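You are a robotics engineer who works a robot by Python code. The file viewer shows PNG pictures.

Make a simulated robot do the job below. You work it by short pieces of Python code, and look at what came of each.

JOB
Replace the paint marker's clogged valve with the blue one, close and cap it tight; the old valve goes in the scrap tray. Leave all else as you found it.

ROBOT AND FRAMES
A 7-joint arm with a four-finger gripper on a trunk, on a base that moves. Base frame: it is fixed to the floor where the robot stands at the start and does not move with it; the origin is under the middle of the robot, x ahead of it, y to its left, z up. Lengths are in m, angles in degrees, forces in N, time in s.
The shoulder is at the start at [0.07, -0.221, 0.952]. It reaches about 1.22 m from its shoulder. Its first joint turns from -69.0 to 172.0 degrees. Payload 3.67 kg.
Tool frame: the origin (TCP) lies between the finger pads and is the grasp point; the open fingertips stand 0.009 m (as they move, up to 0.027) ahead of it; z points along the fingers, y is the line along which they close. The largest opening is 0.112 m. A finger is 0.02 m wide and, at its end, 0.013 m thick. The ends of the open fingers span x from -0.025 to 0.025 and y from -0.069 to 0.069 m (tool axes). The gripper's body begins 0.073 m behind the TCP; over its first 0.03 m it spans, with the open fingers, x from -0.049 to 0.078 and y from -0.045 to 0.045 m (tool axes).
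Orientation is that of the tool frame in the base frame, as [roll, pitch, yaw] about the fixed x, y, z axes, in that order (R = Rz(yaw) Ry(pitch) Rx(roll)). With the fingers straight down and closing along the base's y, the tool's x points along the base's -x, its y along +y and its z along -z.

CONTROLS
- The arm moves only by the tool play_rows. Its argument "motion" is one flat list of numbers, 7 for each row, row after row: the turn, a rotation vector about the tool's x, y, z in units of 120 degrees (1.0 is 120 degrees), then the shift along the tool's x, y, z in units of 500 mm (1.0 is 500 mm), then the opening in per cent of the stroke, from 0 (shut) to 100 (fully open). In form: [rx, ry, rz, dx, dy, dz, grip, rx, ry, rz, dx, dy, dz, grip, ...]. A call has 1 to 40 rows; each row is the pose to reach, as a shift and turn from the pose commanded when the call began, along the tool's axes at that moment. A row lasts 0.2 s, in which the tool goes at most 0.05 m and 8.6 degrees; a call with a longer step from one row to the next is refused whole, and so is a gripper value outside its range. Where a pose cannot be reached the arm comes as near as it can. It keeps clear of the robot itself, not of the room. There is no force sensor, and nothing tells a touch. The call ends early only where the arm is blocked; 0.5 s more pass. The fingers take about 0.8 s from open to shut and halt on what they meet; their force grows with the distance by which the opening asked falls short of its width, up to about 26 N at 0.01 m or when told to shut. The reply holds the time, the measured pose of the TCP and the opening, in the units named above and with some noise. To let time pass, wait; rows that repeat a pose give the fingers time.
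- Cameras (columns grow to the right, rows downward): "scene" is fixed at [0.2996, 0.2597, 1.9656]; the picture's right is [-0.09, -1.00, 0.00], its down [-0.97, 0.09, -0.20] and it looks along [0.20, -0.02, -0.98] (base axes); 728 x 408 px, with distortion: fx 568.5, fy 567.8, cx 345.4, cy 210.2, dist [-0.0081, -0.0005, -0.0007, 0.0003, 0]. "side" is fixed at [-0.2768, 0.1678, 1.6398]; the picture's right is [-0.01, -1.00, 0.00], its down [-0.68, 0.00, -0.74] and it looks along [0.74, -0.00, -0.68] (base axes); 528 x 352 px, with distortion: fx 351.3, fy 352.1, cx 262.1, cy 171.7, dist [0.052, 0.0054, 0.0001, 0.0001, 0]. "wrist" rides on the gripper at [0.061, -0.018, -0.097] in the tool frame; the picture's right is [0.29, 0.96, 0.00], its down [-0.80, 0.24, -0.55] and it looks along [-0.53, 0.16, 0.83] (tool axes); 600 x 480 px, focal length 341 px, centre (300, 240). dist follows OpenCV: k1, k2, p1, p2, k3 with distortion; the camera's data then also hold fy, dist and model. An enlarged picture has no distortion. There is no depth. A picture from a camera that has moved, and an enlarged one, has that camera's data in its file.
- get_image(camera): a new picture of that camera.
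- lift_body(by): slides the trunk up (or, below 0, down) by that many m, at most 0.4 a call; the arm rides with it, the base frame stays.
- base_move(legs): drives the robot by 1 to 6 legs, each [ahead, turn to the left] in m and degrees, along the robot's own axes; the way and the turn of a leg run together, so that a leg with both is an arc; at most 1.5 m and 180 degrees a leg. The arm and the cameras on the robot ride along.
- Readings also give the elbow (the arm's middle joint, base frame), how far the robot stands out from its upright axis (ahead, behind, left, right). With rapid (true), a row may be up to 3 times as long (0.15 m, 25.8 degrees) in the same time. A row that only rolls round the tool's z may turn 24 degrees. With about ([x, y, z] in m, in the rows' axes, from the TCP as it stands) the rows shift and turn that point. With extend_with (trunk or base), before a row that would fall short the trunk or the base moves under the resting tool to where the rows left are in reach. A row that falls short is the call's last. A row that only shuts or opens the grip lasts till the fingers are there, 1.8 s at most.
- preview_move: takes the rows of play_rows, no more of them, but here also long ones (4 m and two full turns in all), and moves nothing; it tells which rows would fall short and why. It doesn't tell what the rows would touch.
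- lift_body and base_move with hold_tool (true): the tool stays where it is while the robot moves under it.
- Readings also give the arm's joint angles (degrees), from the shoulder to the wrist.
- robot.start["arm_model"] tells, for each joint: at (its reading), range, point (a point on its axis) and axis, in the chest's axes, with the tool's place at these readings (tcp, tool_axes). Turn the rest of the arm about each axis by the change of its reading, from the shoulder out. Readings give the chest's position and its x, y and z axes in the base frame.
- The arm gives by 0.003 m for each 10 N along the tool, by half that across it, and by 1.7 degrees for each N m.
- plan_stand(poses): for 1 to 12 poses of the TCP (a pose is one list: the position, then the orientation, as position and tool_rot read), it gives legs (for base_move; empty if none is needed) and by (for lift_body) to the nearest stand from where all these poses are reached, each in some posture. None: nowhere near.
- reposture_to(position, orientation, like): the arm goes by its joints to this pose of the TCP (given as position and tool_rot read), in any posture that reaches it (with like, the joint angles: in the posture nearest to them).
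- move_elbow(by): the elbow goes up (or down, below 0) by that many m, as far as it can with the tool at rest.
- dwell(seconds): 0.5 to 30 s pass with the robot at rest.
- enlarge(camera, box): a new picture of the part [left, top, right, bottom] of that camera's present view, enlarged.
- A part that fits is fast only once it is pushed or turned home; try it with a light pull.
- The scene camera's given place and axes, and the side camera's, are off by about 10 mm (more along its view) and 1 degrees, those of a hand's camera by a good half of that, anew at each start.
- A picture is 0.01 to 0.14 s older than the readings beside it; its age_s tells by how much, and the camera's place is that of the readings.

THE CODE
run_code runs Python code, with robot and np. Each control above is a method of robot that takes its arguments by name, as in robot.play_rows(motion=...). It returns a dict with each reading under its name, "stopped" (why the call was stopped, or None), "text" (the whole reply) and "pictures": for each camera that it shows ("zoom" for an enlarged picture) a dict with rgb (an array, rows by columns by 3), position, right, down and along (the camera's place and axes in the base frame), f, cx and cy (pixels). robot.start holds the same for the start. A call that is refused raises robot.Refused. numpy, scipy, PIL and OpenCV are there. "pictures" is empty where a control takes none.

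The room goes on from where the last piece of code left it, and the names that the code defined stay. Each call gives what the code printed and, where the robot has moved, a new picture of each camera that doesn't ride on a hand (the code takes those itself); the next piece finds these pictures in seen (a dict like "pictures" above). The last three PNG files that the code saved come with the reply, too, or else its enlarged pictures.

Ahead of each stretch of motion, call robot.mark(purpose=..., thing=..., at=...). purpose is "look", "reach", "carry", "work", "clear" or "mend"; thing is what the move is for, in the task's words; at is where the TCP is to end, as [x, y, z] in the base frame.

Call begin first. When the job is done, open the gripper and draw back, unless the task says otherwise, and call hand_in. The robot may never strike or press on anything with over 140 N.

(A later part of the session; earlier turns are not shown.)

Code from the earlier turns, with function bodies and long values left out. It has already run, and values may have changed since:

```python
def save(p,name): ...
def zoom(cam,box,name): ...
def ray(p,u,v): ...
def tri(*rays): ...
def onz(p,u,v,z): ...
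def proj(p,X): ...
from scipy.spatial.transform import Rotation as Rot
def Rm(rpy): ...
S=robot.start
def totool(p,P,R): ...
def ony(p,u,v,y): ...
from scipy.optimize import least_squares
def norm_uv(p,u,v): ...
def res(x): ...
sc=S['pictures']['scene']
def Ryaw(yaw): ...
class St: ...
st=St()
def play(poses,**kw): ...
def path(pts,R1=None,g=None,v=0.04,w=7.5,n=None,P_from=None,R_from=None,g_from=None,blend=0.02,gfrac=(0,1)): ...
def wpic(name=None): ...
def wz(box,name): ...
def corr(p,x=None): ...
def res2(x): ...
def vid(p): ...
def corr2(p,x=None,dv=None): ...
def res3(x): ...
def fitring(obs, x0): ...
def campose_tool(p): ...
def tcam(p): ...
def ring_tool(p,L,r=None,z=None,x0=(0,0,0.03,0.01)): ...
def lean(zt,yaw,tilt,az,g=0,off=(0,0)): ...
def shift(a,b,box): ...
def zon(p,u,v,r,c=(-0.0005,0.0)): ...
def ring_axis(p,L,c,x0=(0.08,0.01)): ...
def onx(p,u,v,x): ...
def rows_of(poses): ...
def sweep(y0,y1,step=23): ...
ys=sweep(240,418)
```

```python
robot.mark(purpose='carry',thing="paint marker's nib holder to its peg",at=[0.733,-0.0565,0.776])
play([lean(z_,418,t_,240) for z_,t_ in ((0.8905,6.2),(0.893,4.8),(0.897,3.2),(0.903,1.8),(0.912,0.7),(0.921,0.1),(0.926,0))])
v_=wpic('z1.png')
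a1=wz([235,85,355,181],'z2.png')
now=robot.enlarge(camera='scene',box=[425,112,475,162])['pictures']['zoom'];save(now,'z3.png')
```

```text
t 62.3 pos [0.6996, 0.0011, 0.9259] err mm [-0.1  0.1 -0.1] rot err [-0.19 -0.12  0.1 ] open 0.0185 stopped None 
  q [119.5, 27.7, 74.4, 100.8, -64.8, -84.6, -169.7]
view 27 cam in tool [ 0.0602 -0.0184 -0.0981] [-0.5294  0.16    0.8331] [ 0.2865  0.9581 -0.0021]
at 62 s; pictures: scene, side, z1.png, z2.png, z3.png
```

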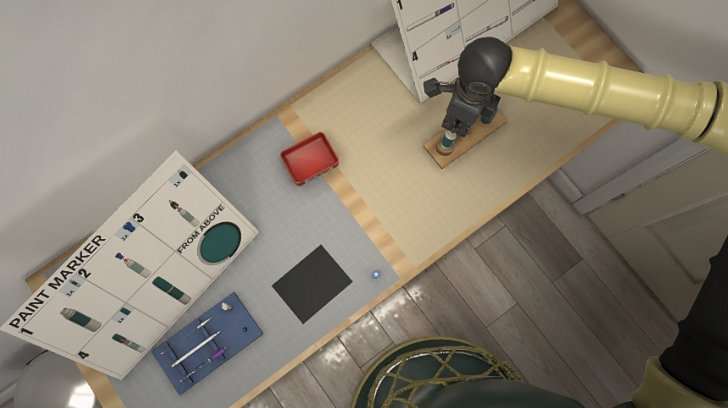

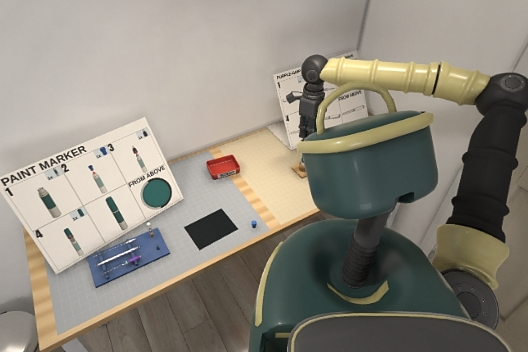

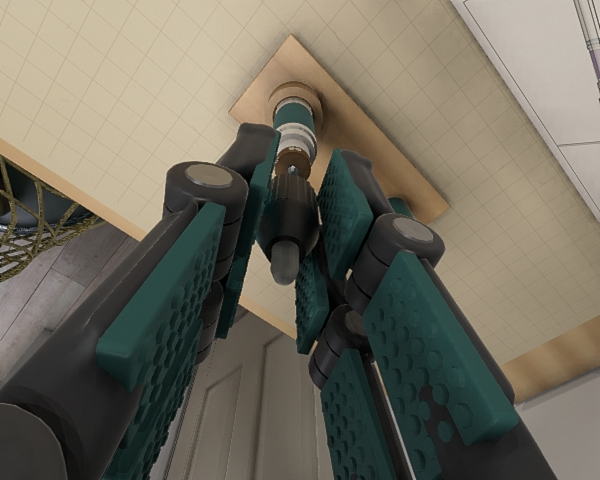

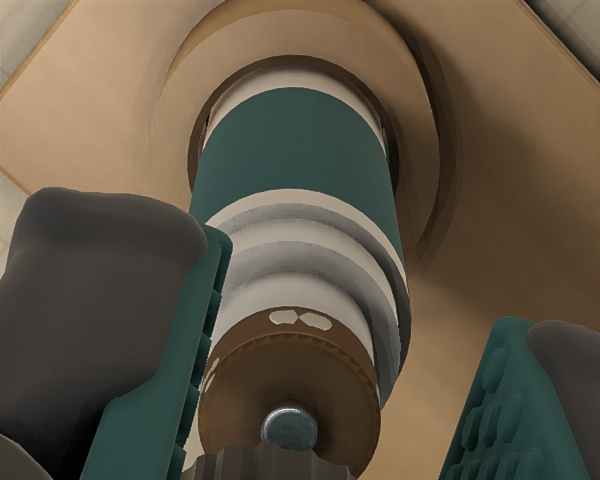

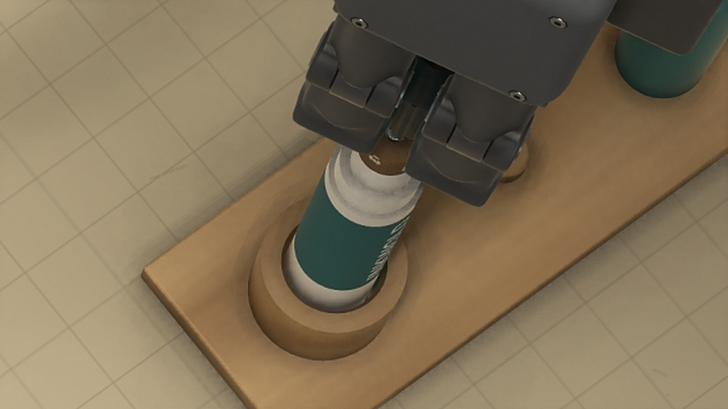

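```python
sk=ring_tool(a1,[(153,155),(190,55),(296,9),(402,55),(440,160)],r=0.0199,x0=(0,0,0.15,0));print('socket',sk)
lt=ring_tool(a1,[(207,222),(245,198),(295,188),(355,207),(402,265)],z=0.9259-0.8349,x0=(0,0,0.09,0.0127));print('label top',lt)
c=lt[0][:2]/1000
for n,L in [('seat top',[(228,258),(290,240),(350,260),(395,320)]),('neck foot',[(225,300),(290,274),(345,297),(375,350)]),
 ('valve bottom',[(212,350),(245,316),(290,306),(340,321),(372,360)]),('valve top',[(199,420),(222,362),(290,333),(355,362),(380,420),(365,465)]),('pin',[(262,430),(289,407),(317,430)])]:
    (z,r),e_=ring_axis(a1,L,c,x0=(0.07,0.008)); print(n,'z',round(0.9259-z/1000,4),'r',round(r,2),e_)
```

```text
socket (array([  0.7079,   0.9276, 159.1684,  19.9   ]), np.float64(0.14))
label top (array([ 1.6665,  0.7077, 91.    , 12.3757]), np.float64(0.07))
seat top z 0.8477 r 10.69 0.11
neck foot z 0.8507 r 8.34 0.17
valve bottom z 0.8597 r 8.19 0.14
valve top z 0.867 r 8.03 0.2
pin z 0.8476 r 7.78 1.92
at 62 s; pictures: none, as the robot has not moved
```

```python
PG1=np.array([0.7335,-0.0565])
seg=path([[0.725,-0.042,0.926],[PG1[0],PG1[1],0.915],[PG1[0],PG1[1],0.89]],R1=Ryaw(301.4),w=8.3,blend=0.02)
seg2=[(np.array([PG1[0],PG1[1],z_]),Ryaw(301.4),0) for z_ in (0.875,0.85,0.825,0.808,0.802)]
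play(seg+seg2)
v_=wpic('z1.png')
b1=wz([235,110,355,206],'z2.png')
now=robot.enlarge(camera='scene',box=[425,112,475,162])['pictures']['zoom'];save(now,'z3.png')
```

```text
t 67.5 pos [0.7335, -0.056, 0.802] err mm [0.  0.5 0. ] rot err [ 0.14 -0.03  0.2 ] open 0.0185 stopped None 
  q [124.3, 25.9, 52.2, 101.8, -61.7, -65.8, -62.3]
view 28 cam in tool [ 0.0607 -0.0172 -0.0957] [-0.5304  0.1622  0.832 ] [ 0.2895  0.9572 -0.0021]
at 67 s; pictures: scene, side, z1.png, z2.png, z3.png
```

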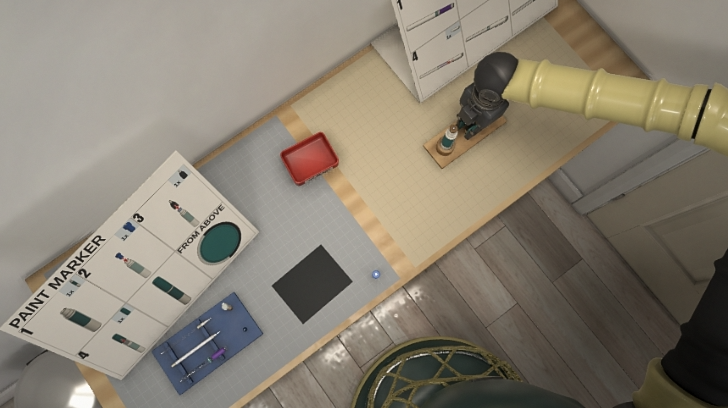

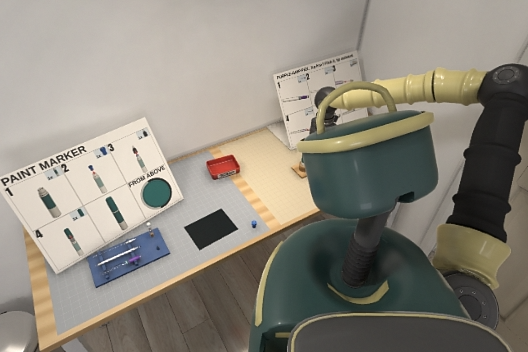

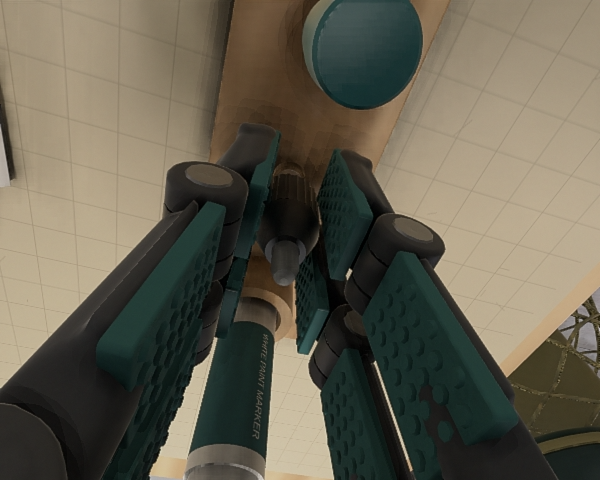

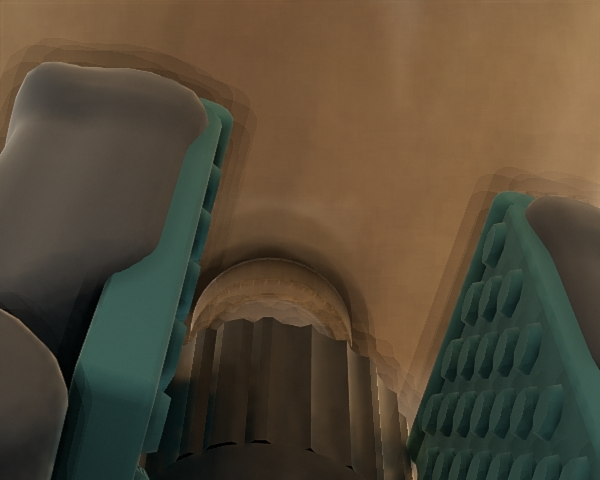

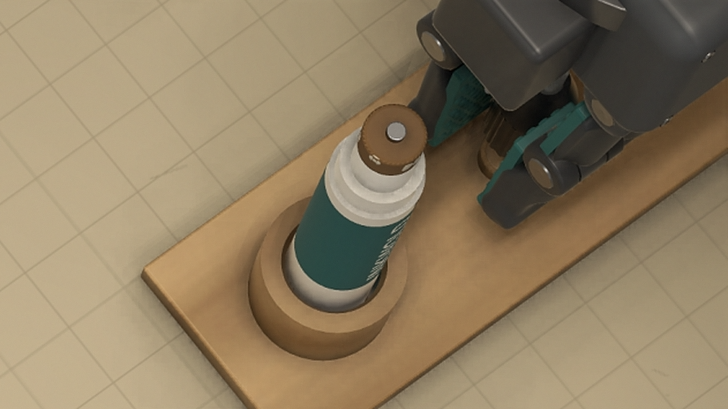

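```python
pk=ring_tool(b1,[(192,328),(215,280),(272,258),(328,281),(351,325)],z=0.802-0.7453,x0=(0,0,0.05,0.007));print('peg foot',pk)
print('peg foot',ring_tool(b1,[(192,328),(215,280),(272,258),(328,281),(351,325)],r=0.007,x0=(0,0,0.05,0.007)))
print('holder bottom z',zon(b1,270,318,0.0113,c=(0,0)))
off=st.R@np.r_[pk[0][:2]/1000,0]; print(off)
if np.linalg.norm(off)<0.002:
    PG1c=PG1+off[:2]*0.7
    play(path([[PG1c[0],PG1c[1],0.7755]],n=5))
    v_=wpic('z1.png')
    b2=wz([235,110,355,206],'z2.png')
    now=robot.enlarge(camera='scene',box=[425,112,475,162])['pictures']['zoom'];save(now,'z3.png')
```

```text
peg foot (array([-1.3112,  0.149 , 56.7   ,  7.0715]), np.float64(0.02))
peg foot (array([-0.7333,  0.0197, 55.2578,  7.    ]), np.float64(0.02))
holder bottom z 29.1443421588779
[-0.0008  0.001   0.    ]
t 68.6 pos [0.7327, -0.0572, 0.7769] err mm [-0.2328 -1.429   1.4   ] rot err [ 0.19 -0.12  0.2 ] open 0.0185 stopped None 
  q [123.2, 25.5, 50.9, 102.3, -62.8, -63.7, -61.6]
view 29 cam in tool [ 0.0598 -0.0179 -0.0976] [-0.5322  0.1603  0.8313] [ 0.2883  0.9576 -0.0001]
at 69 s; pictures: scene, side, z1.png, z2.png, z3.png
```

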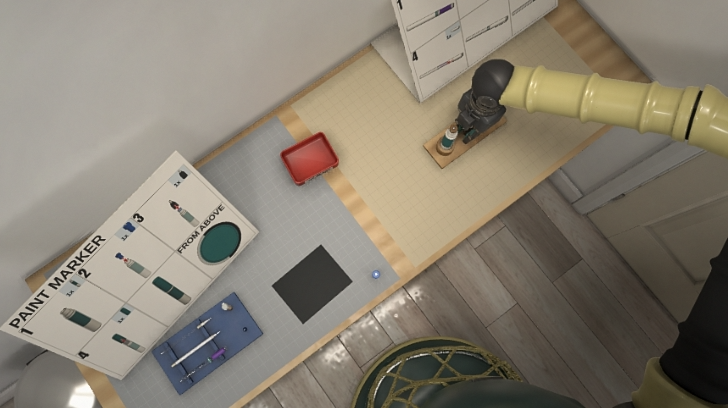

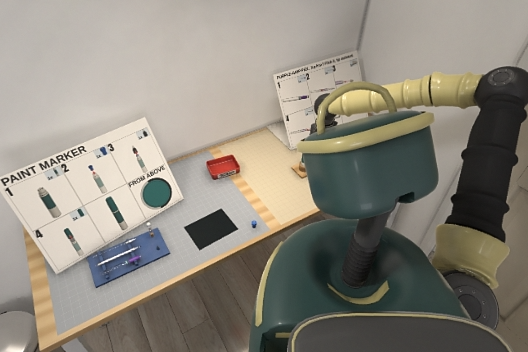

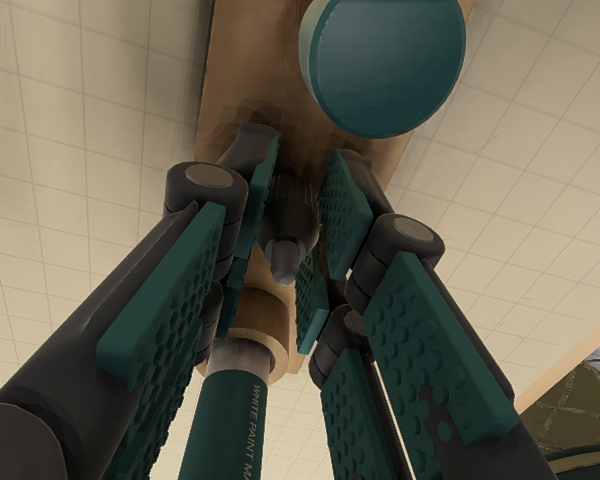

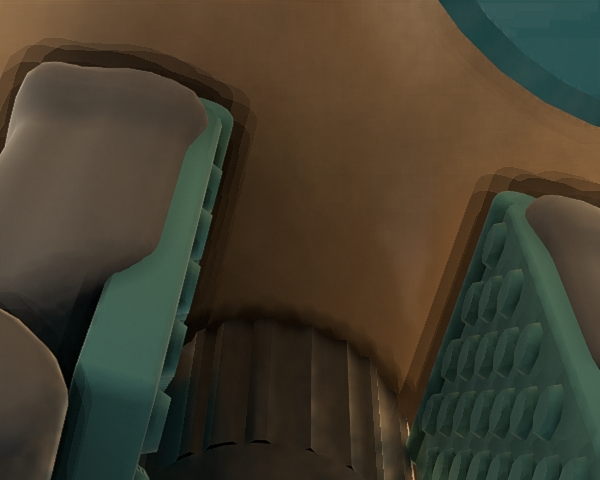

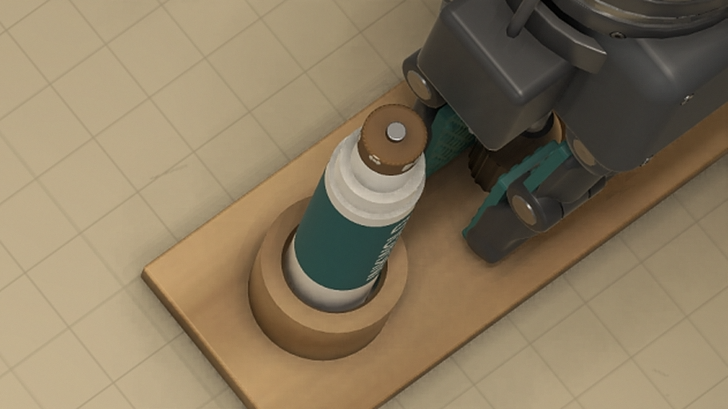

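```python
robot.mark(purpose='clear',thing="paint marker's nib holder",at=[PG1c[0],PG1c[1],0.89])
P=st.P.copy(); PG1z=P.copy()
seg=[(P,st.R,30)]+[(P+[0,0,d_],st.R,30) for d_ in (0.004,0.016,0.04,0.07,0.10)]
play(seg)
robot.mark(purpose='reach',thing="clogged valve",at=[0.6997,0.0005,0.888])
play(path([[PG1c[0],PG1c[1],0.922],[0.6997,0.0005,0.922]],R1=Ryaw(210),w=8.3,blend=0.03))
v_=wpic('z1.png')
c1=wz([235,85,355,181],'z2.png')
now=robot.enlarge(camera='scene',box=[420,90,520,170])['pictures']['zoom'];save(now,'z3.png')
```

```text
t 70.5 pos [0.7324, -0.056, 0.8774] err mm [-0.5328 -0.229   1.9   ] rot err [ 0.19 -0.12  0.2 ] open 0.0341 stopped None 
  q [128.6, 26.6, 54.9, 100.3, -57.5, -71.4, -64.1]
t 74.0 pos [0.6995, 0.0001, 0.923] err mm [-0.2 -0.4  1. ] rot err [ 0.05 -0.09 -0.1 ] open 0.0341 stopped None 
  q [142.6, 14.0, 42.0, 100.9, -38.4, -62.4, 20.5]
view 30 cam in tool [ 0.0625 -0.0173 -0.0961] [-0.5281  0.1599  0.834 ] [ 0.2898  0.957  -0.0001]
at 74 s; pictures: scene, side, z1.png, z2.png, z3.png
```

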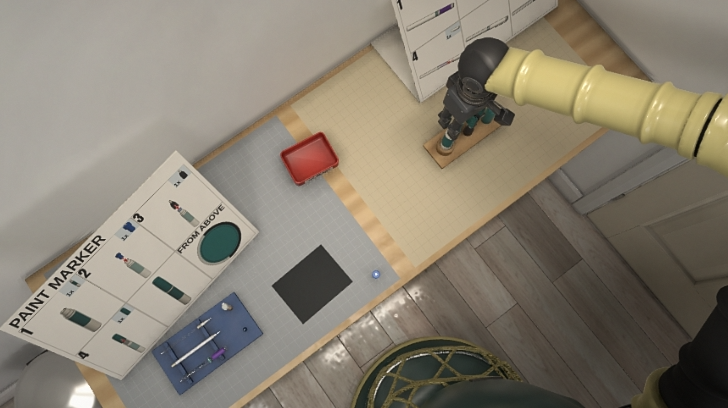

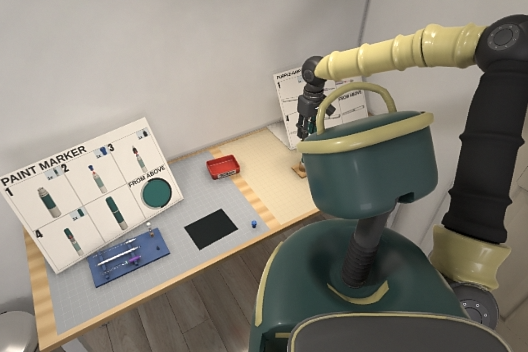

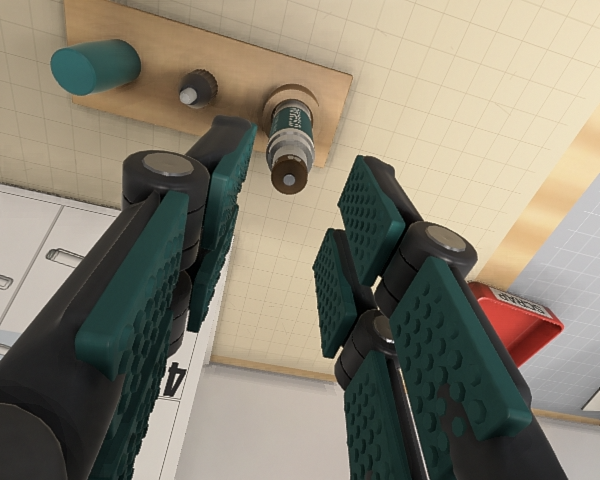

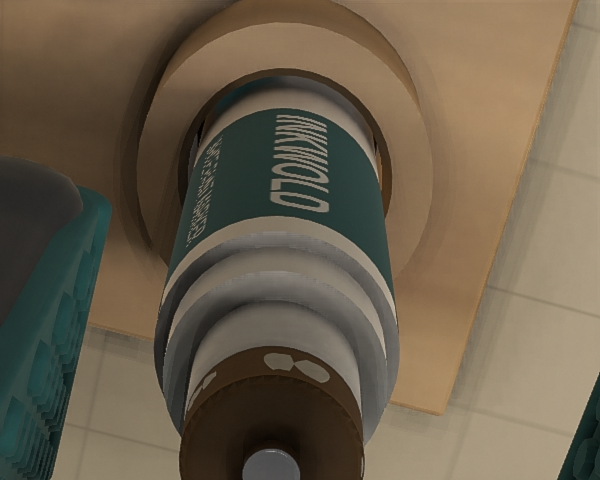

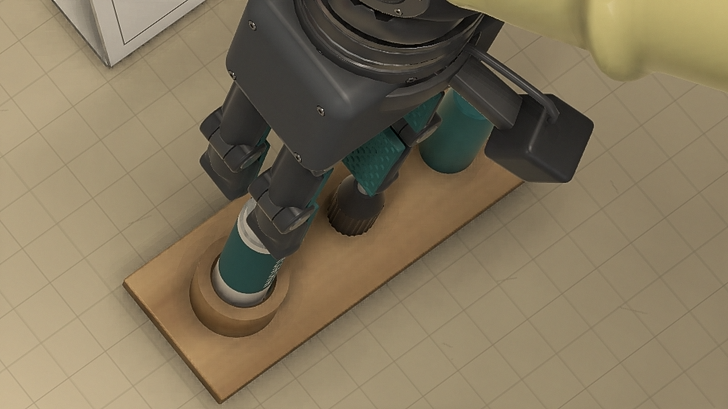

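```python
c2=wz([245,125,335,197],'z1.png')
tray1=wz([455,265,580,365],'z2.png')
sk=ring_tool(c1,[(138,170),(176,68),(283,22),(392,68),(432,172)],r=0.0199,x0=(0,0,0.15,0));print('socket',sk)
lt=ring_tool(c1,[(168,283),(210,234),(280,216),(350,240),(392,300)],z=0.923-0.8349,x0=(0,0,0.09,0.0127));print('label top',lt)
vb=ring_tool(c1,[(186,412),(220,362),(275,346),(328,364),(361,415)],r=0.0082,x0=(0,0,0.06,0));print('valve bottom',vb)
```

```text
socket (array([ -0.1762,  -0.3736, 152.1556,  19.9   ]), np.float64(0.15))
label top (array([-0.6874, -0.1177, 88.1   , 12.4728]), np.float64(0.06))
valve bottom (array([-1.2932,  0.1682, 63.1246,  8.2   ]), np.float64(0.01))
at 74 s; pictures: z1.png, z2.png
```

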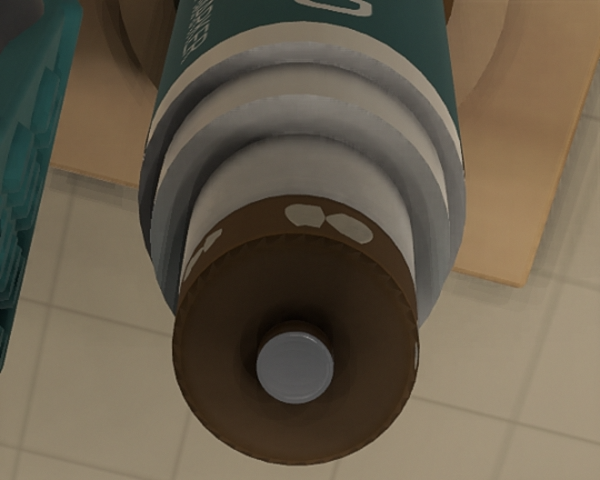

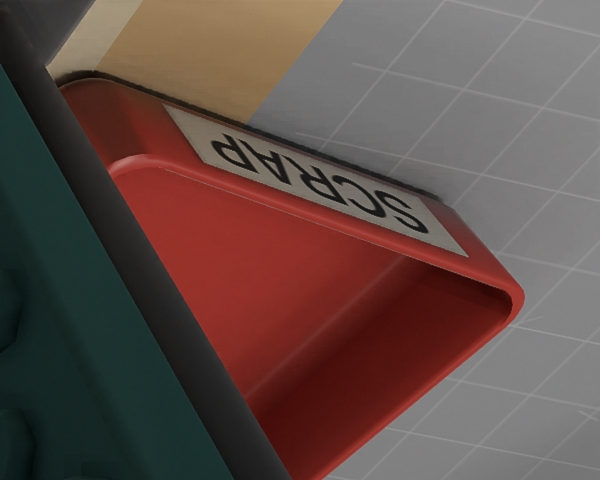

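```python
off=st.R@np.array([-0.0007,-0.0001,0]); Vc=st.P[:2]+off[:2]; print(Vc)
play(path([[Vc[0],Vc[1],0.887]],g=26,n=4))
v_=wpic('z1.png')
d1=wz([230,130,360,234],'z2.png')
d2=wz([200,60,400,220],'z3.png')
```

```text
[0.7004 0.0008]
t 75.1 pos [0.7023, 0.0005, 0.887] err mm [ 1.9438 -0.2634  0.    ] rot err [-0.  -0.  -0.1] open 0.0301 stopped None 
  q [140.8, 13.1, 40.5, 101.9, -39.3, -59.0, 21.0]
view 31 cam in tool [ 0.0619 -0.0196 -0.096 ] [-0.5308  0.1621  0.8319] [ 0.2897  0.9571 -0.0018]
at 75 s; pictures: scene, side, z1.png, z2.png, z3.png
```

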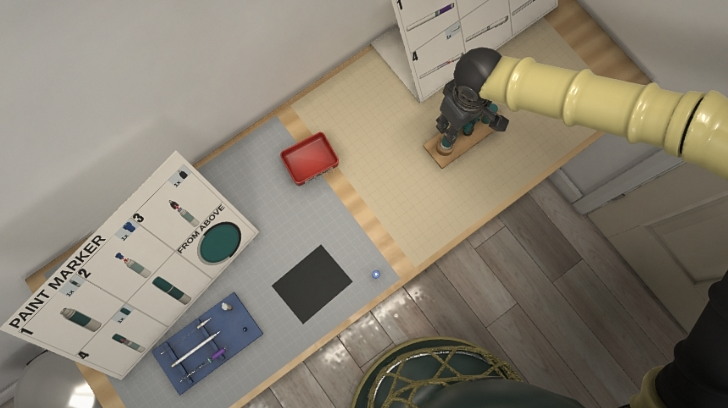

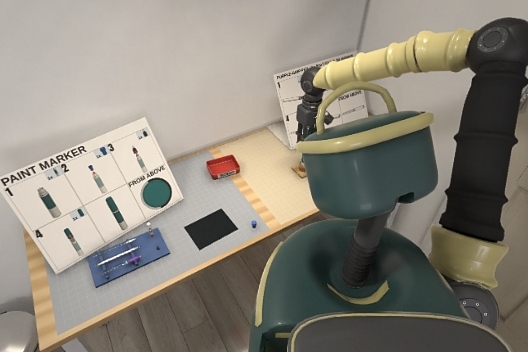

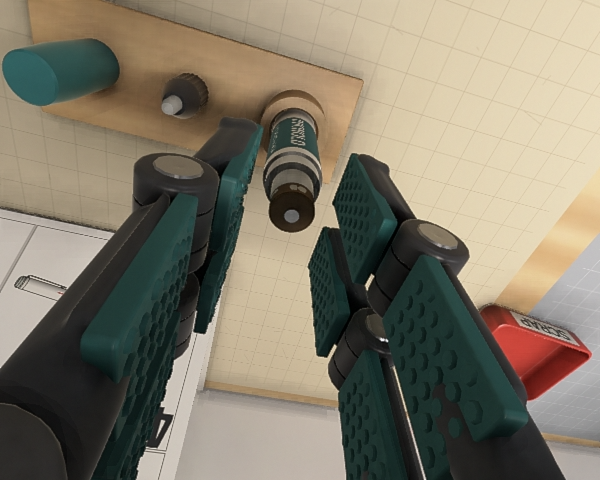

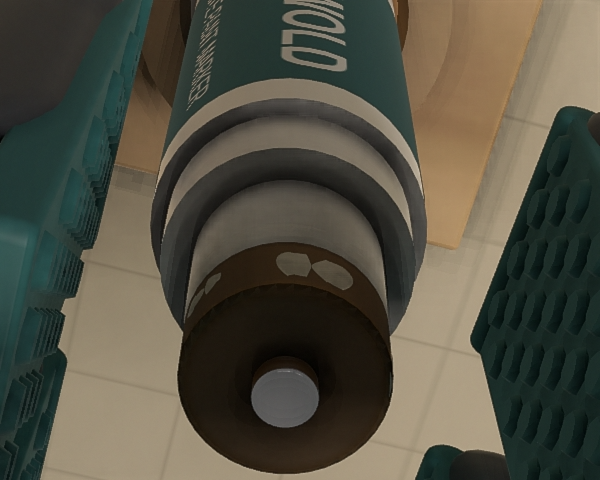

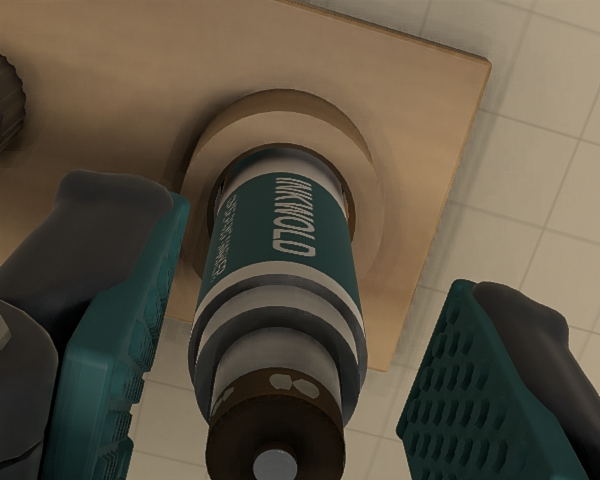

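```python
def ba(rings,points,x0r,x0p,cen0):
    vs=sorted({vid(p) for o in rings.values() for p,_ in o[1]}|{vid(p) for o in points.values() for p,_,_ in o})
    nr=len(rings);npnt=len(points)
    def un(x):
        return dict(zip(vs,x[:6*len(vs)].reshape(-1,6))),x[6*len(vs):6*len(vs)+4].reshape(2,2),x[6*len(vs)+4:6*len(vs)+4+2*nr].reshape(-1,2),x[6*len(vs)+4+2*nr:].reshape(-1,3)
    def f(x):
        DV,cen,RR,XX=un(x);out=list((x[:6*len(vs)].reshape(-1,6)/np.array([.0006]*3+[.001]*3)).ravel())
        for (k,(ci,o)),(z,r) in zip(rings.items(),RR):
            for p,L in o:
                q=corr2(p,None,DV[vid(p)])
                for u,v in L:
                    X=onz(q,u,v,z); out.append((np.linalg.norm(X[:2]-cen[ci])-r)/np.linalg.norm(X-q['position'])*p['f']/1.5)
        for (k,o),X in zip(points.items(),XX):
            for p,u,v in o: out+=list((proj(corr2(p,None,DV[vid(p)]),X)-[u,v])/2)
        return np.array(out)
    x0=np.r_[np.zeros(6*len(vs)),np.ravel(cen0),np.ravel(x0r),np.ravel(x0p)]
    s=least_squares(f,x0,x_scale=0.001); return un(s.x),s
rings={'socket':(0,[(a1,[(153,155),(190,55),(296,9),(402,55),(440,160)]),(c1,[(138,170),(176,68),(283,22),(392,68),(432,172)]),(d2,[(182,215),(212,140),(283,111),(355,140),(384,215)])]),
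'label top':(1,[(a1,[(207,222),(245,198),(295,188),(355,207),(402,265)]),(c1,[(168,283),(210,234),(280,216),(350,240),(392,300)]),(d1,[(164,152),(215,97),(293,78),(370,103),(419,170)])]),
'valve bottom':(1,[(a1,[(212,350),(245,316),(290,306),(340,321),(372,360)]),(c2,[(181,283),(225,217),(298,195),(370,219),(414,288)]),(d1,[(186,312),(225,260),(290,242),(350,262),(388,320)])]),
'valve top':(1,[(a1,[(199,425),(380,425)]),(c2,[(173,345),(420,345),(296,465),(210,430),(383,430)]),(d1,[(178,378),(393,378),(286,473),(210,445),(362,445)])]),
'pin':(1,[(c2,[(257,367),(333,367),(295,332),(295,403)]),(d1,[(251,398),(319,398),(285,369),(285,427)])])}
points={'cb':[(c2,523,286),(d1,457,248),(c1,442,414)]}
(DV,cen,RR,XX),s_=ba(rings,points,[[.77,.02],[.835,.0126],[.86,.0083],[.867,.0083],[.869,.0025]],[[0.7106,0.0465,0.7454]],[[.6995,0],[.6995,0]])
print(DV,cen,RR,XX,np.abs(s_.fun).max(),sep='\n')
q=corr2(d1,None,DV[vid(d1)]); Rq=np.array([q['right'],q['down'],q['along']]).T; tq=tcam(d1); Rt=Rq@np.array([tq['right'],tq['down'],tq['along']]); Pt=q['position']-Rt@tq['position']
for k,(z,r) in zip(rings,RR): print(k,Rt.T@(np.r_[cen[rings[k][0]],z]-Pt)*1000,r*1000)
print('tips',onx(tcam(d2),189,200,0.025),onx(tcam(d2),457,280,0.025),onx(tcam(d2),397,433,0.005))
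```

```text
{27: array([-0.0001, -0.0001,  0.0007,  0.0008,  0.0003, -0.    ]), 30: array([ 0.0011, -0.0005, -0.0004,  0.001 , -0.0003, -0.0001]), 31: array([-0.001 ,  0.0006, -0.0004, -0.0003, -0.0001,  0.0001])}
[[ 0.7    -0.0002]
 [ 0.7001  0.0002]]
[[0.7661 0.0201]
 [0.832  0.0127]
 [0.8582 0.0082]
 [0.8655 0.0082]
 [0.8682 0.0025]]
[[0.7103 0.0456 0.7488]]
1.8753272311678952
socket [  1.2516   0.8183 119.7013] 20.118514055746683
label top [ 0.8469  1.216  53.8032] 12.66205504126568
valve bottom [ 0.8057  1.244  27.5355] 8.244814228846169
valve top [ 0.7943  1.2517 20.2491] 8.183965307840115
pin [ 0.79    1.2546 17.5179] 2.487384266866282
tips [ 0.025  -0.0153  0.0265] [0.025  0.0154 0.0262] [0.005  0.0154 0.0265]
at 75 s; pictures: none, as the robot has not moved
```

```python
off=st.R@np.array([0.001,0.001,0]); Vc=st.P[:2]+off[:2]; print(Vc)
SC=np.array([Vc[0],Vc[1],0.7555])
play([lean(0.887,210,0,120,g=22),lean(0.887,210,0,120),lean(0.887,210,0,120)])
e1=wz([230,130,360,234],'z1.png')
robot.mark(purpose='work',thing="clogged valve: wedge the barrel and pull it out",at=[float(x) for x in lean(0.894,210,6.5,120)[0]])
play([lean(z_,210,t_,120) for z_,t_ in ((0.8872,1.5),(0.8877,4),(0.888,5.7),(0.8883,6.5),(0.890,6.5),(0.8925,6.5),(0.894,6.5))])
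v_=wpic()
e2=wz([230,130,360,234],'z2.png')
e3=wz([200,60,400,220],'z3.png')
```

```text
[0.699  0.0011]
t 76.0 pos [0.6995, 0.0008, 0.8858] err mm [ 0.5098 -0.3294 -1.2   ] rot err [-0.  -0.  -0.1] open 0.0122 stopped None 
  q [140.7, 13.3, 40.9, 102.2, -39.8, -59.1, 21.5]
t 77.7 pos [0.6929, 0.0119, 0.8921] err mm [ 1.7491 -2.8075 -1.0097] rot err [-0.56 -0.44 -0.1 ] open 0.0122 stopped None 
  q [143.8, 8.3, 39.5, 103.2, -42.0, -59.1, 25.3]
view 32 cam in tool [ 0.0626 -0.0191 -0.0963] [-0.5308  0.1588  0.8326] [ 0.2858  0.9582 -0.0004]
at 78 s; pictures: scene, side, z1.png, z2.png, z3.png
```

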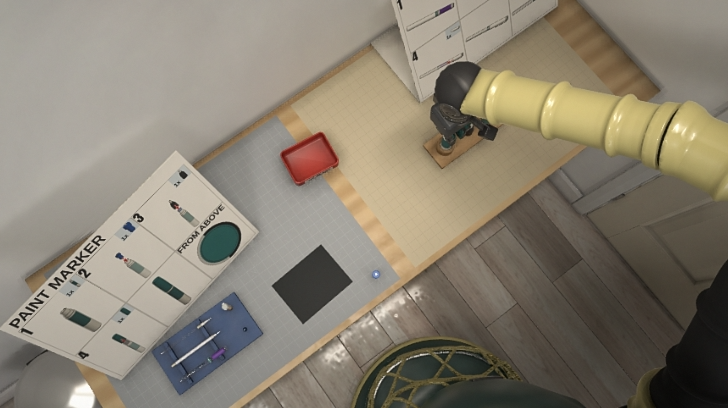

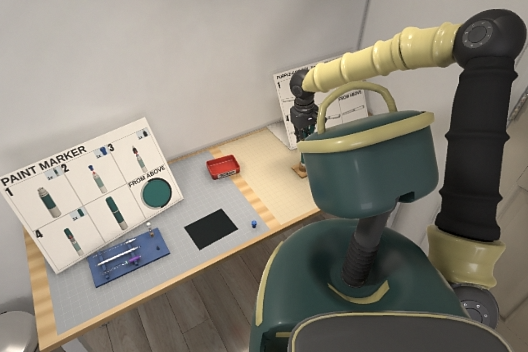

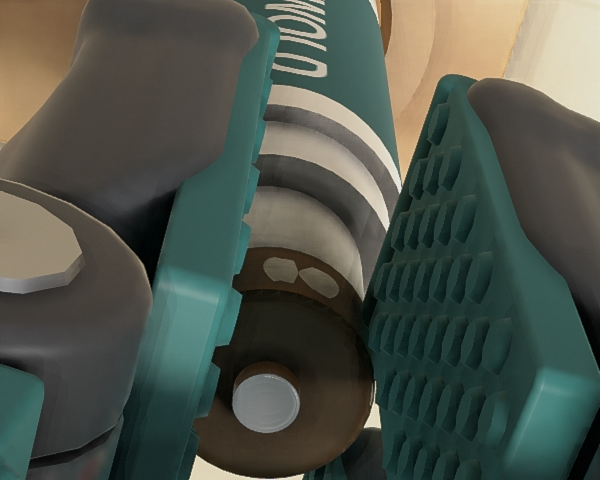

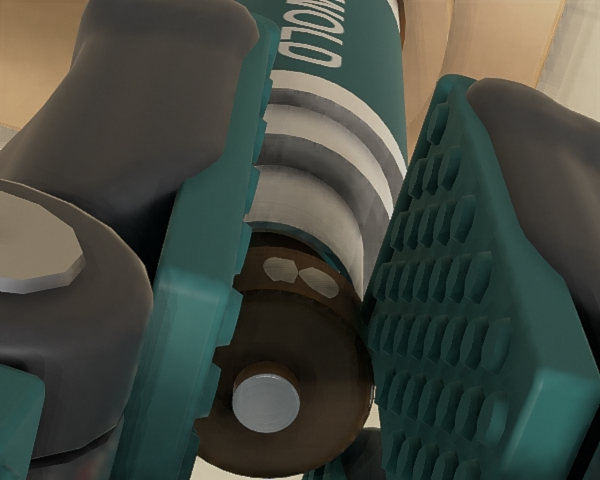

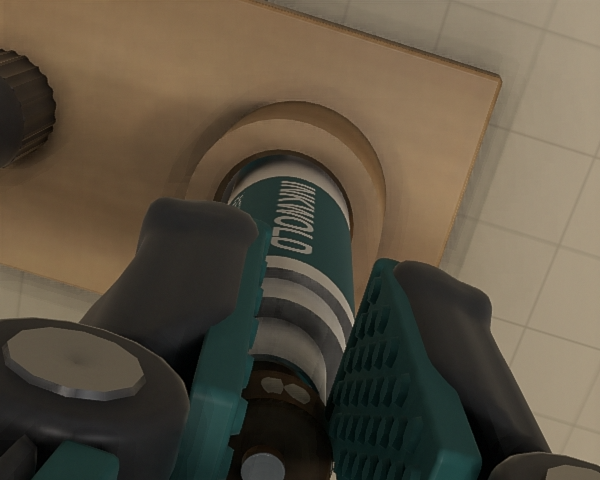

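```python
play([lean(z_,210,t_,120) for z_,t_ in ((0.8955,6.0),(0.898,5.5),(0.9005,5.0),(0.903,4.2))])
v_=wpic()
e4=wz([230,130,360,234],'z2.png')
e5=wz([200,60,400,220],'z3.png')
```

```text
t 79.0 pos [0.6942, 0.0106, 0.9048] err mm [0.6111 0.1152 2.1961] rot err [-0.07 -0.27 -0.2 ] open 0.0122 stopped None 
  q [143.4, 10.4, 40.4, 102.3, -40.2, -60.1, 23.4]
view 33 cam in tool [ 0.0622 -0.0195 -0.0961] [-0.5288  0.164   0.8327] [ 0.2876  0.9577 -0.006 ]
at 79 s; pictures: scene, side, z2.png, z3.png
```

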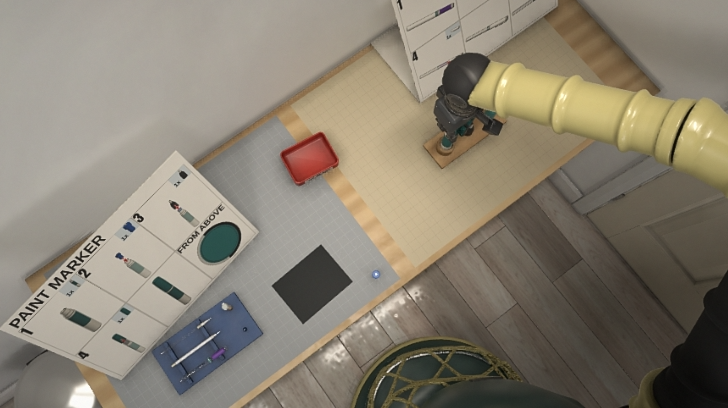

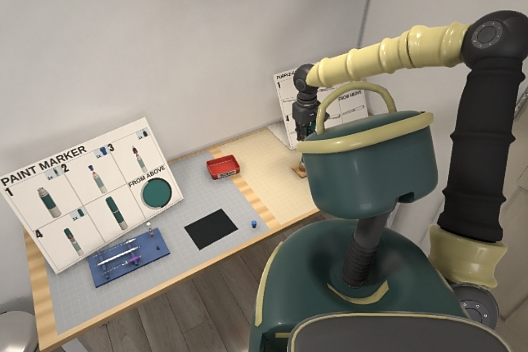

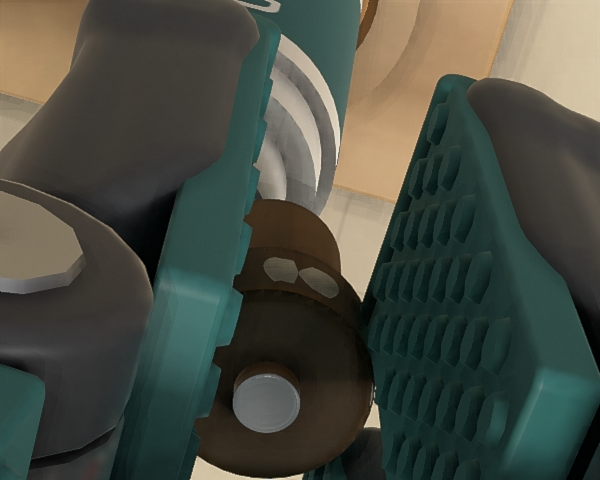

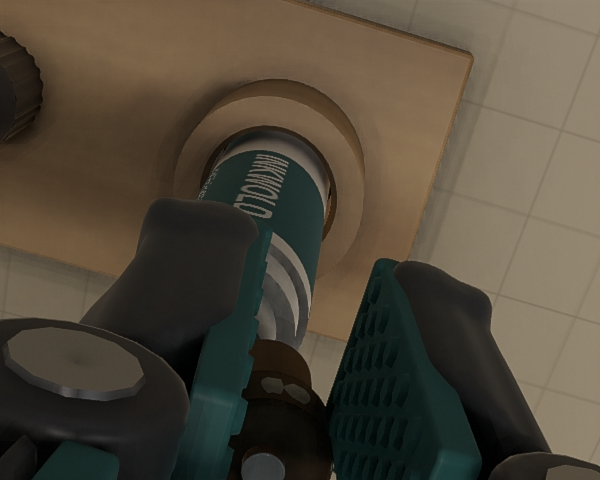

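```python
tz=robot.enlarge(camera='scene',box=[265,122,355,195])['pictures']['zoom'];save(tz,'z1.png')
ts=robot.enlarge(camera='side',box=[198,146,252,186])['pictures']['zoom'];save(ts,'z2.png')
va=robot.enlarge(camera='scene',box=[345,255,405,295])['pictures']['zoom']
vb_=robot.enlarge(camera='side',box=[230,205,280,240])['pictures']['zoom']
dd=robot.enlarge(camera='scene',box=[410,85,520,180])['pictures']['zoom']
ee=dict(dd); ee.update(f=4640.2,cx=-489.9,cy=802.8)
gg=dict(ts); gg.update(f=4152.3,cx=-183.6,cy=197.2)
cc_=dict(ts); cc_.update(f=1919.6,cx=57.5,cy=227.3)
def fx(p,x):
    q=dict(p); Rd=Rot.from_rotvec(x[3:6]).as_matrix(); q['position']=np.array(p['position'])+x[:3]
    for k in('right','down','along'): q[k]=Rd@np.array(p[k])
    return q
K={'ca':[0.652,0.011,0.7453],'cb':[0.7111,0.047,0.7453],'cd':[0.809,-0.115,0.7453],'cc':[0.7495,-0.1505,0.7453],'cap':[0.6995,-0.0003,0.899],'p1':[0.7333,-0.0563,0.751],'p2':[0.7613,-0.1033,0.756]}
so=[(dd,264,357,'ca'),(dd,182,260,'cb'),(dd,543,154,'cc'),(dd,461,58,'cd'),(ee,421,86,'cap'),(ee,505,153,'p1'),(ee,661,36,'p2')]
do=[(gg,159,138,'cb'),(gg,287,264,'ca'),(cc_,303,34,'cap')]
def f(x):
    out=list(x[:12]/np.array([.01]*3+[.017]*3+[.01]*3+[.017]*3))
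    for p,u,v,k in so: out+=list((proj(fx(p,x[:6]),K[k])-[u,v])/p['f']*1.3/0.0007)
    for p,u,v,k in do: out+=list((proj(fx(p,x[6:12]),K[k])-[u,v])/p['f']*1.3/0.001)
    X=x[12:].reshape(-1,3)
    for j,(ua,ub) in enumerate([((374.5,196.5),(253.5,171)),((139,271),(95,243)),((623,241),(422,254))]):
        out+=list((proj(fx(va,x[:6]),X[j])-ua)/va['f']*1.2/0.0005)+list((proj(fx(vb_,x[6:12]),X[j])-ub)/vb_['f']*1.1/0.0005)
    out+=[(X[2][2]-0.737)/0.002]
    return np.array(out)
sF=least_squares(f,np.r_[np.zeros(12),0.42,0.18,0.76,0.41,0.23,0.74,0.41,0.13,0.74],x_scale=0.001)
print(sF.x[:12],sF.x[12:].reshape(-1,3),sF.fun.round(1),sep='\n')
xs,xd=sF.x[:6],sF.x[6:12]
```

```text
[ 0.0008 -0.0041  0.0004  0.0037 -0.0176 -0.005  -0.0067 -0.0051  0.0016
  0.0004  0.0057  0.0003]
[[0.4283 0.1847 0.7653]
 [0.4201 0.2346 0.7402]
 [0.4169 0.1318 0.7377]]
[ 0.1 -0.4  0.   0.2 -1.  -0.3 -0.7 -0.5  0.2  0.   0.3  0.   1.   1.3
  0.3 -1.6 -0.1  0.8 -1.1 -0.6 -0.2  0.3 -0.1 -0.1  0.4 -0.1 -0.4  0.1
 -0.4  0.2  0.6 -0.6  0.2 -0.  -0.2  0.  -0.5  0.1  0.5 -0.1  0.1 -0.2
 -0.1  0.2  0.3]
at 79 s; pictures: z1.png, z2.png
```

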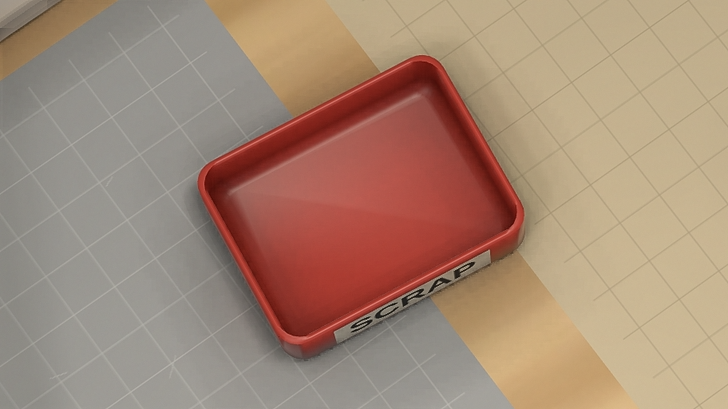

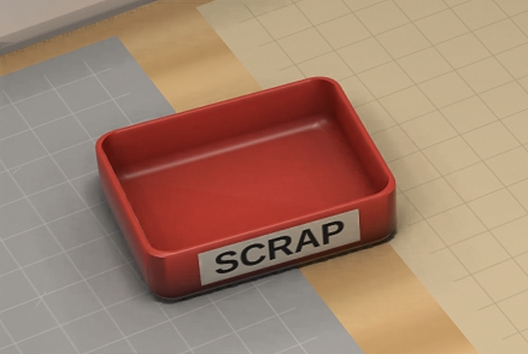

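```python
cs=[tri(ray(fx(tz,xs),*a_),ray(fx(ts,xd),*b_)) for a_,b_ in [((204,174),(102,139)),((431,60),(330,80)),((521,222),(391,187)),((294,342),(153,254))]]
for c_ in cs: print(c_)
TC=np.mean([c_[0] for c_ in cs],axis=0);print(TC)
print('floor',tri(ray(fx(tz,xs),420,93),ray(fx(ts,xd),322,125)))
sd=S['pictures']['side']
for n,a_,b_ in [('marker board TR',(176,151),(144,117)),('marker board BR',(258,233),(184,197)),('pen board BL',(421,101),(290,149))]:
    print(n,tri(ray(fx(sc,xs),*a_),ray(fx(sd,xd),*b_)))
print('pen board TL',ray(fx(sd,xd),275,69))
o,d_=ray(fx(sd,xd),275,69)
for z_ in (0.95,1.0,1.05): print(o+d_*(z_-o[2])/d_[2])
```

```text
(array([0.7147, 0.365 , 0.7694]), [0.0005114506954107636, 0.0005114506954107605])
(array([0.7539, 0.271 , 0.7685]), [1.0668486464445991e-05, 1.0668486464458654e-05])
(array([0.6825, 0.2415, 0.7702]), [1.790073542834176e-05, 1.7900735428359556e-05])
(array([0.642 , 0.3355, 0.7707]), [0.0012057314637560171, 0.0012057314637559519])
[0.6983 0.3032 0.7697]
floor (array([0.7483, 0.2762, 0.7474]), [0.000758781779527416, 0.0007587817795274629])
marker board TR (array([0.6518, 0.529 , 1.0132]), [0.0019718598309812147, 0.001971859830981446])
marker board BR (array([0.5425, 0.4272, 0.7595]), [0.0012572845421170006, 0.0012572845421169878])
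pen board BL (array([0.8155, 0.0413, 0.7481]), [0.002996022493809001, 0.0029960224938089574])
pen board TL (array([-0.2835,  0.1627,  1.6414]), array([ 0.8941, -0.0403, -0.4461]))
[1.1022 0.1002 0.95  ]
[1.002  0.1047 1.    ]
[0.9018 0.1092 1.05  ]
at 79 s; pictures: none, as the robot has not moved
```

```python
robot.mark(purpose='carry',thing="clogged valve to the scrap tray",at=[0.698,0.303,0.788])
play(path([[0.693,0.02,0.925],[0.698,0.303,0.88],[0.698,0.303,0.788]],R1=Ryaw(202.5),v=0.046,blend=0.07))
v_=wpic('z1.png')
now=robot.enlarge(camera='side',box=[190,135,260,190])['pictures']['zoom'];save(now,'z2.png')
now=robot.enlarge(camera='scene',box=[425,112,475,162])['pictures']['zoom'];save(now,'z3.png'); neck_scene=now
```

```text
t 81.9 pos [0.696, 0.3011, 0.788] err mm [-2.  -1.9  0. ] rot err [-0.09 -0.04 -0.1 ] open 0.0122 stopped None 
  q [128.9, -15.8, 46.0, 79.1, -31.7, -57.5, 37.9]
view 34 cam in tool [ 0.0605 -0.0184 -0.097 ] [-0.5317  0.1599  0.8317] [0.2886 0.9574 0.0005]
at 82 s; pictures: scene, side, z1.png, z2.png, z3.png
```

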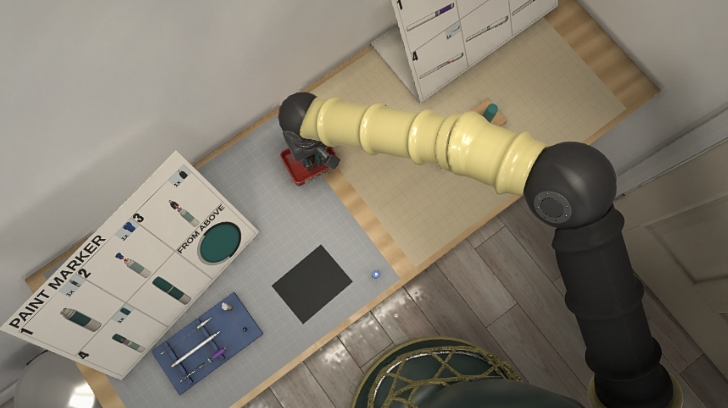

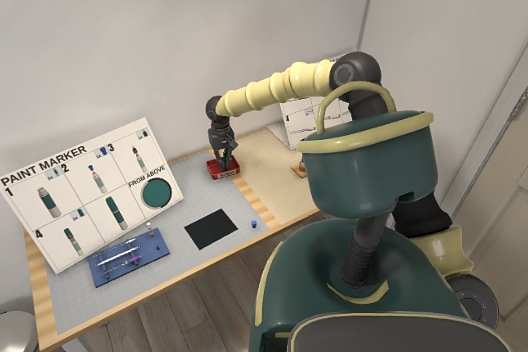

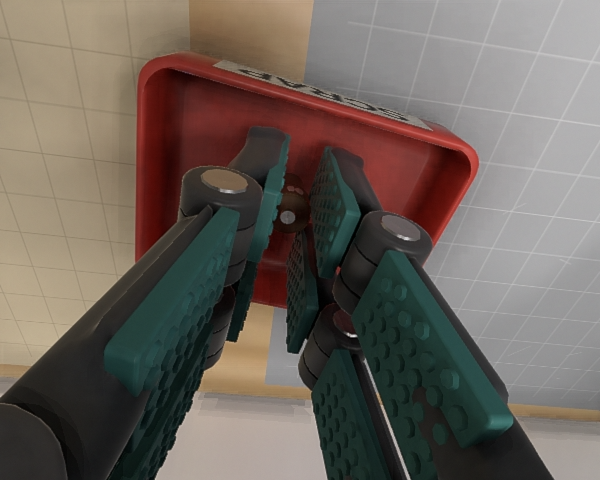

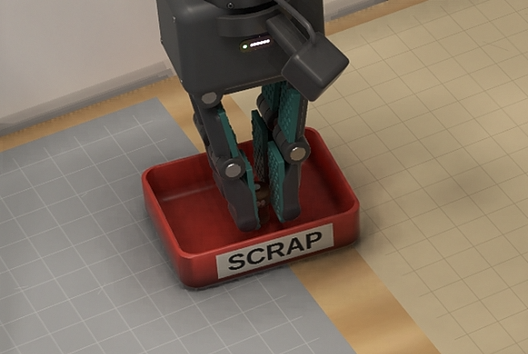

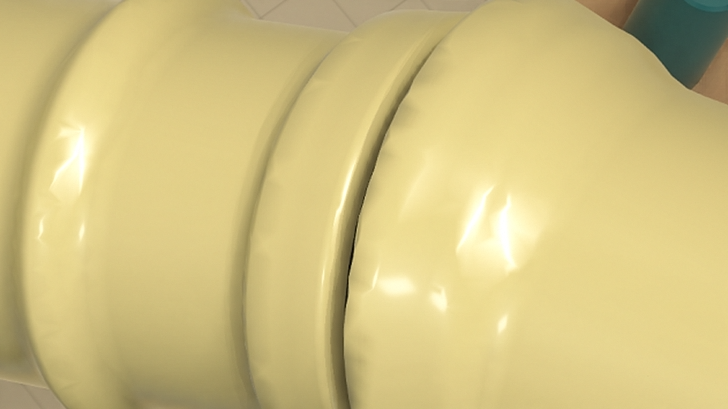

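```python
robot.mark(purpose='clear',thing="clogged valve in the scrap tray",at=[0.698,0.303,0.83])
P=st.P.copy()
play([(P,st.R,30),(P+[0,0,0.003],st.R,30),(P+[0,0,0.015],st.R,30),(P+[0,0,0.035],st.R,30)])
v_=wpic('z1.png')
robot.mark(purpose='reach',thing="blue valve",at=[0.428,0.185,0.782])
seg=path([[0.68,0.295,0.85],[0.428,0.185,0.85],[0.428,0.185,0.822]],R1=Ryaw(210),v=0.046,blend=0.04)
print(robot.preview_move(motion=rows_of(seg))['text'])
play(seg)
v_=wpic('z2.png')
f1=wz([245,115,345,195],'z3.png')
```

```text
t 83.4 pos [0.6965, 0.3013, 0.8246] err mm [-1.5 -1.7  1.6] rot err [-0.09 -0.04 -0.1 ] open 0.0334 stopped None 
  q [130.7, -14.7, 47.7, 78.6, -31.3, -60.3, 37.6]
view 35 cam in tool [ 0.0617 -0.0179 -0.0948] [-0.5308  0.1585  0.8325] [0.287  0.9579 0.0006]
every row is in reach
t 85.7 pos [0.429, 0.1842, 0.822] err mm [ 1.  -0.8  0. ] rot err [0.04 0.14 0.1 ] open 0.0334 stopped None 
  q [150.8, -6.0, 54.5, 122.1, -32.3, -40.2, 47.7]
view 36 cam in tool [ 0.0609 -0.0176 -0.0967] [-0.5314  0.1578  0.8323] [0.2886 0.9575 0.0028]
at 86 s; pictures: scene, side, z1.png, z2.png, z3.png
```

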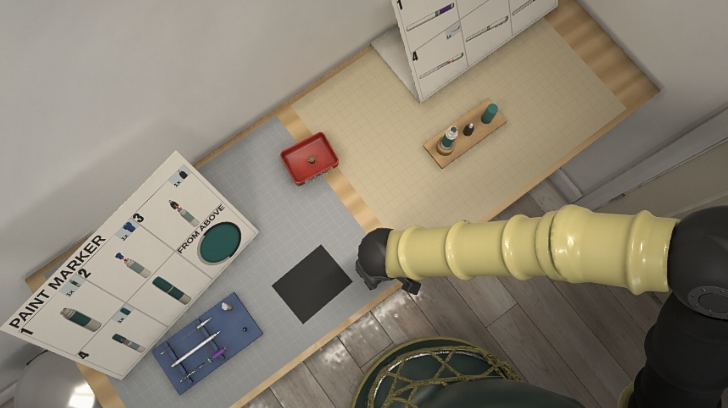

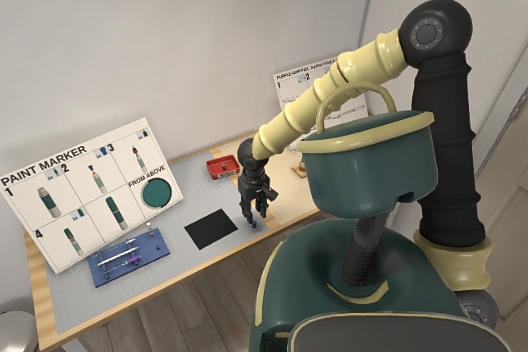

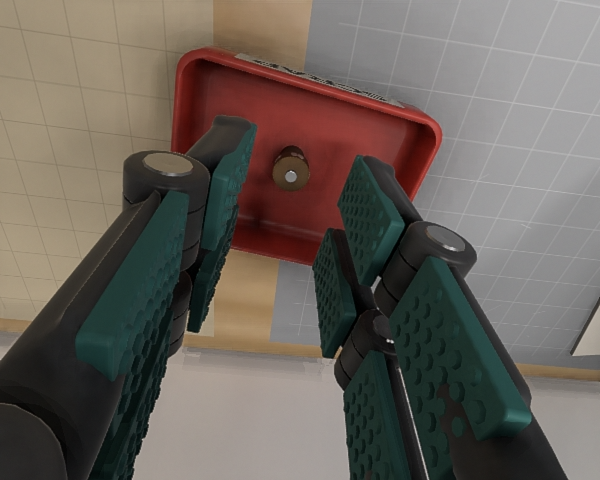

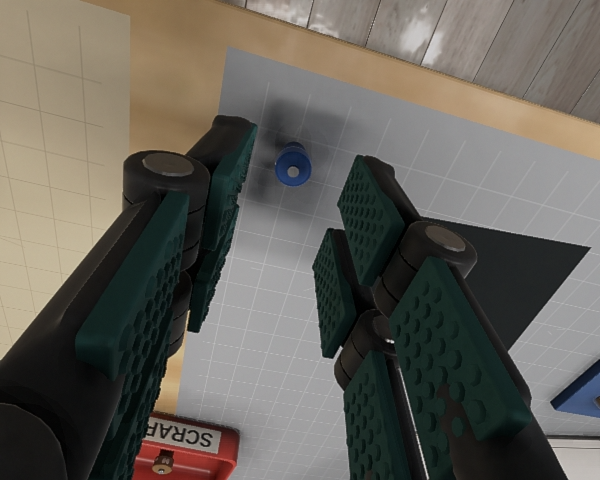

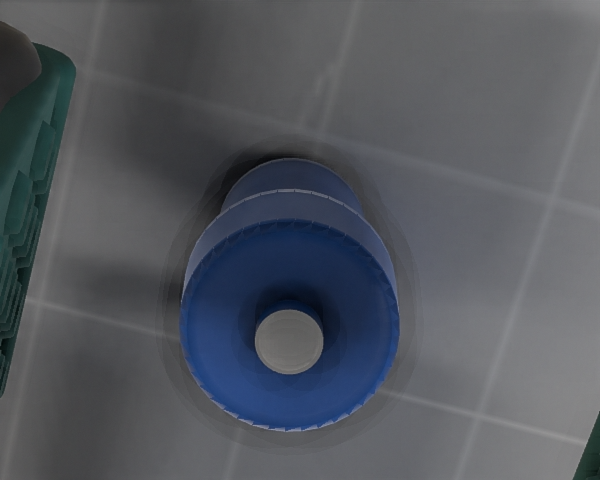

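```python
vt=ring_tool(f1,[(180,325),(400,325),(290,431),(290,218),(212,400),(368,400)],r=0.00818,x0=(0,0,0.06,0));print('top',vt)
c=vt[0][:2]/1000
print('pin',ring_tool(f1,[(255,341),(323,341),(289,309),(289,374)],r=0.00249,x0=(0,0,0.06,0)))
print('head bottom',ring_axis(f1,[(195,245),(235,202),(290,189),(345,203),(384,247)],c,x0=(0.07,0.008)))
print('stem bottom',ring_axis(f1,[(221,208),(250,170),(290,158),(332,171),(361,208)],c,x0=(0.08,0.006)))
neck_scene=robot.enlarge(camera='scene',box=[425,112,475,162])['pictures']['zoom'];save(neck_scene,'z1.png')
now=robot.enlarge(camera='side',box=[230,195,280,240])['pictures']['zoom'];save(now,'z2.png')
```

```text
top (array([ 1.9103,  1.0277, 58.2815,  8.18  ]), np.float64(0.09))
pin (array([ 1.6477,  1.0657, 56.1708,  2.49  ]), np.float64(0.01))
head bottom (array([65.7711,  8.0535]), np.float64(0.12))
stem bottom (array([79.8361,  6.0984]), np.float64(0.13))
at 86 s; pictures: z1.png, z2.png
```

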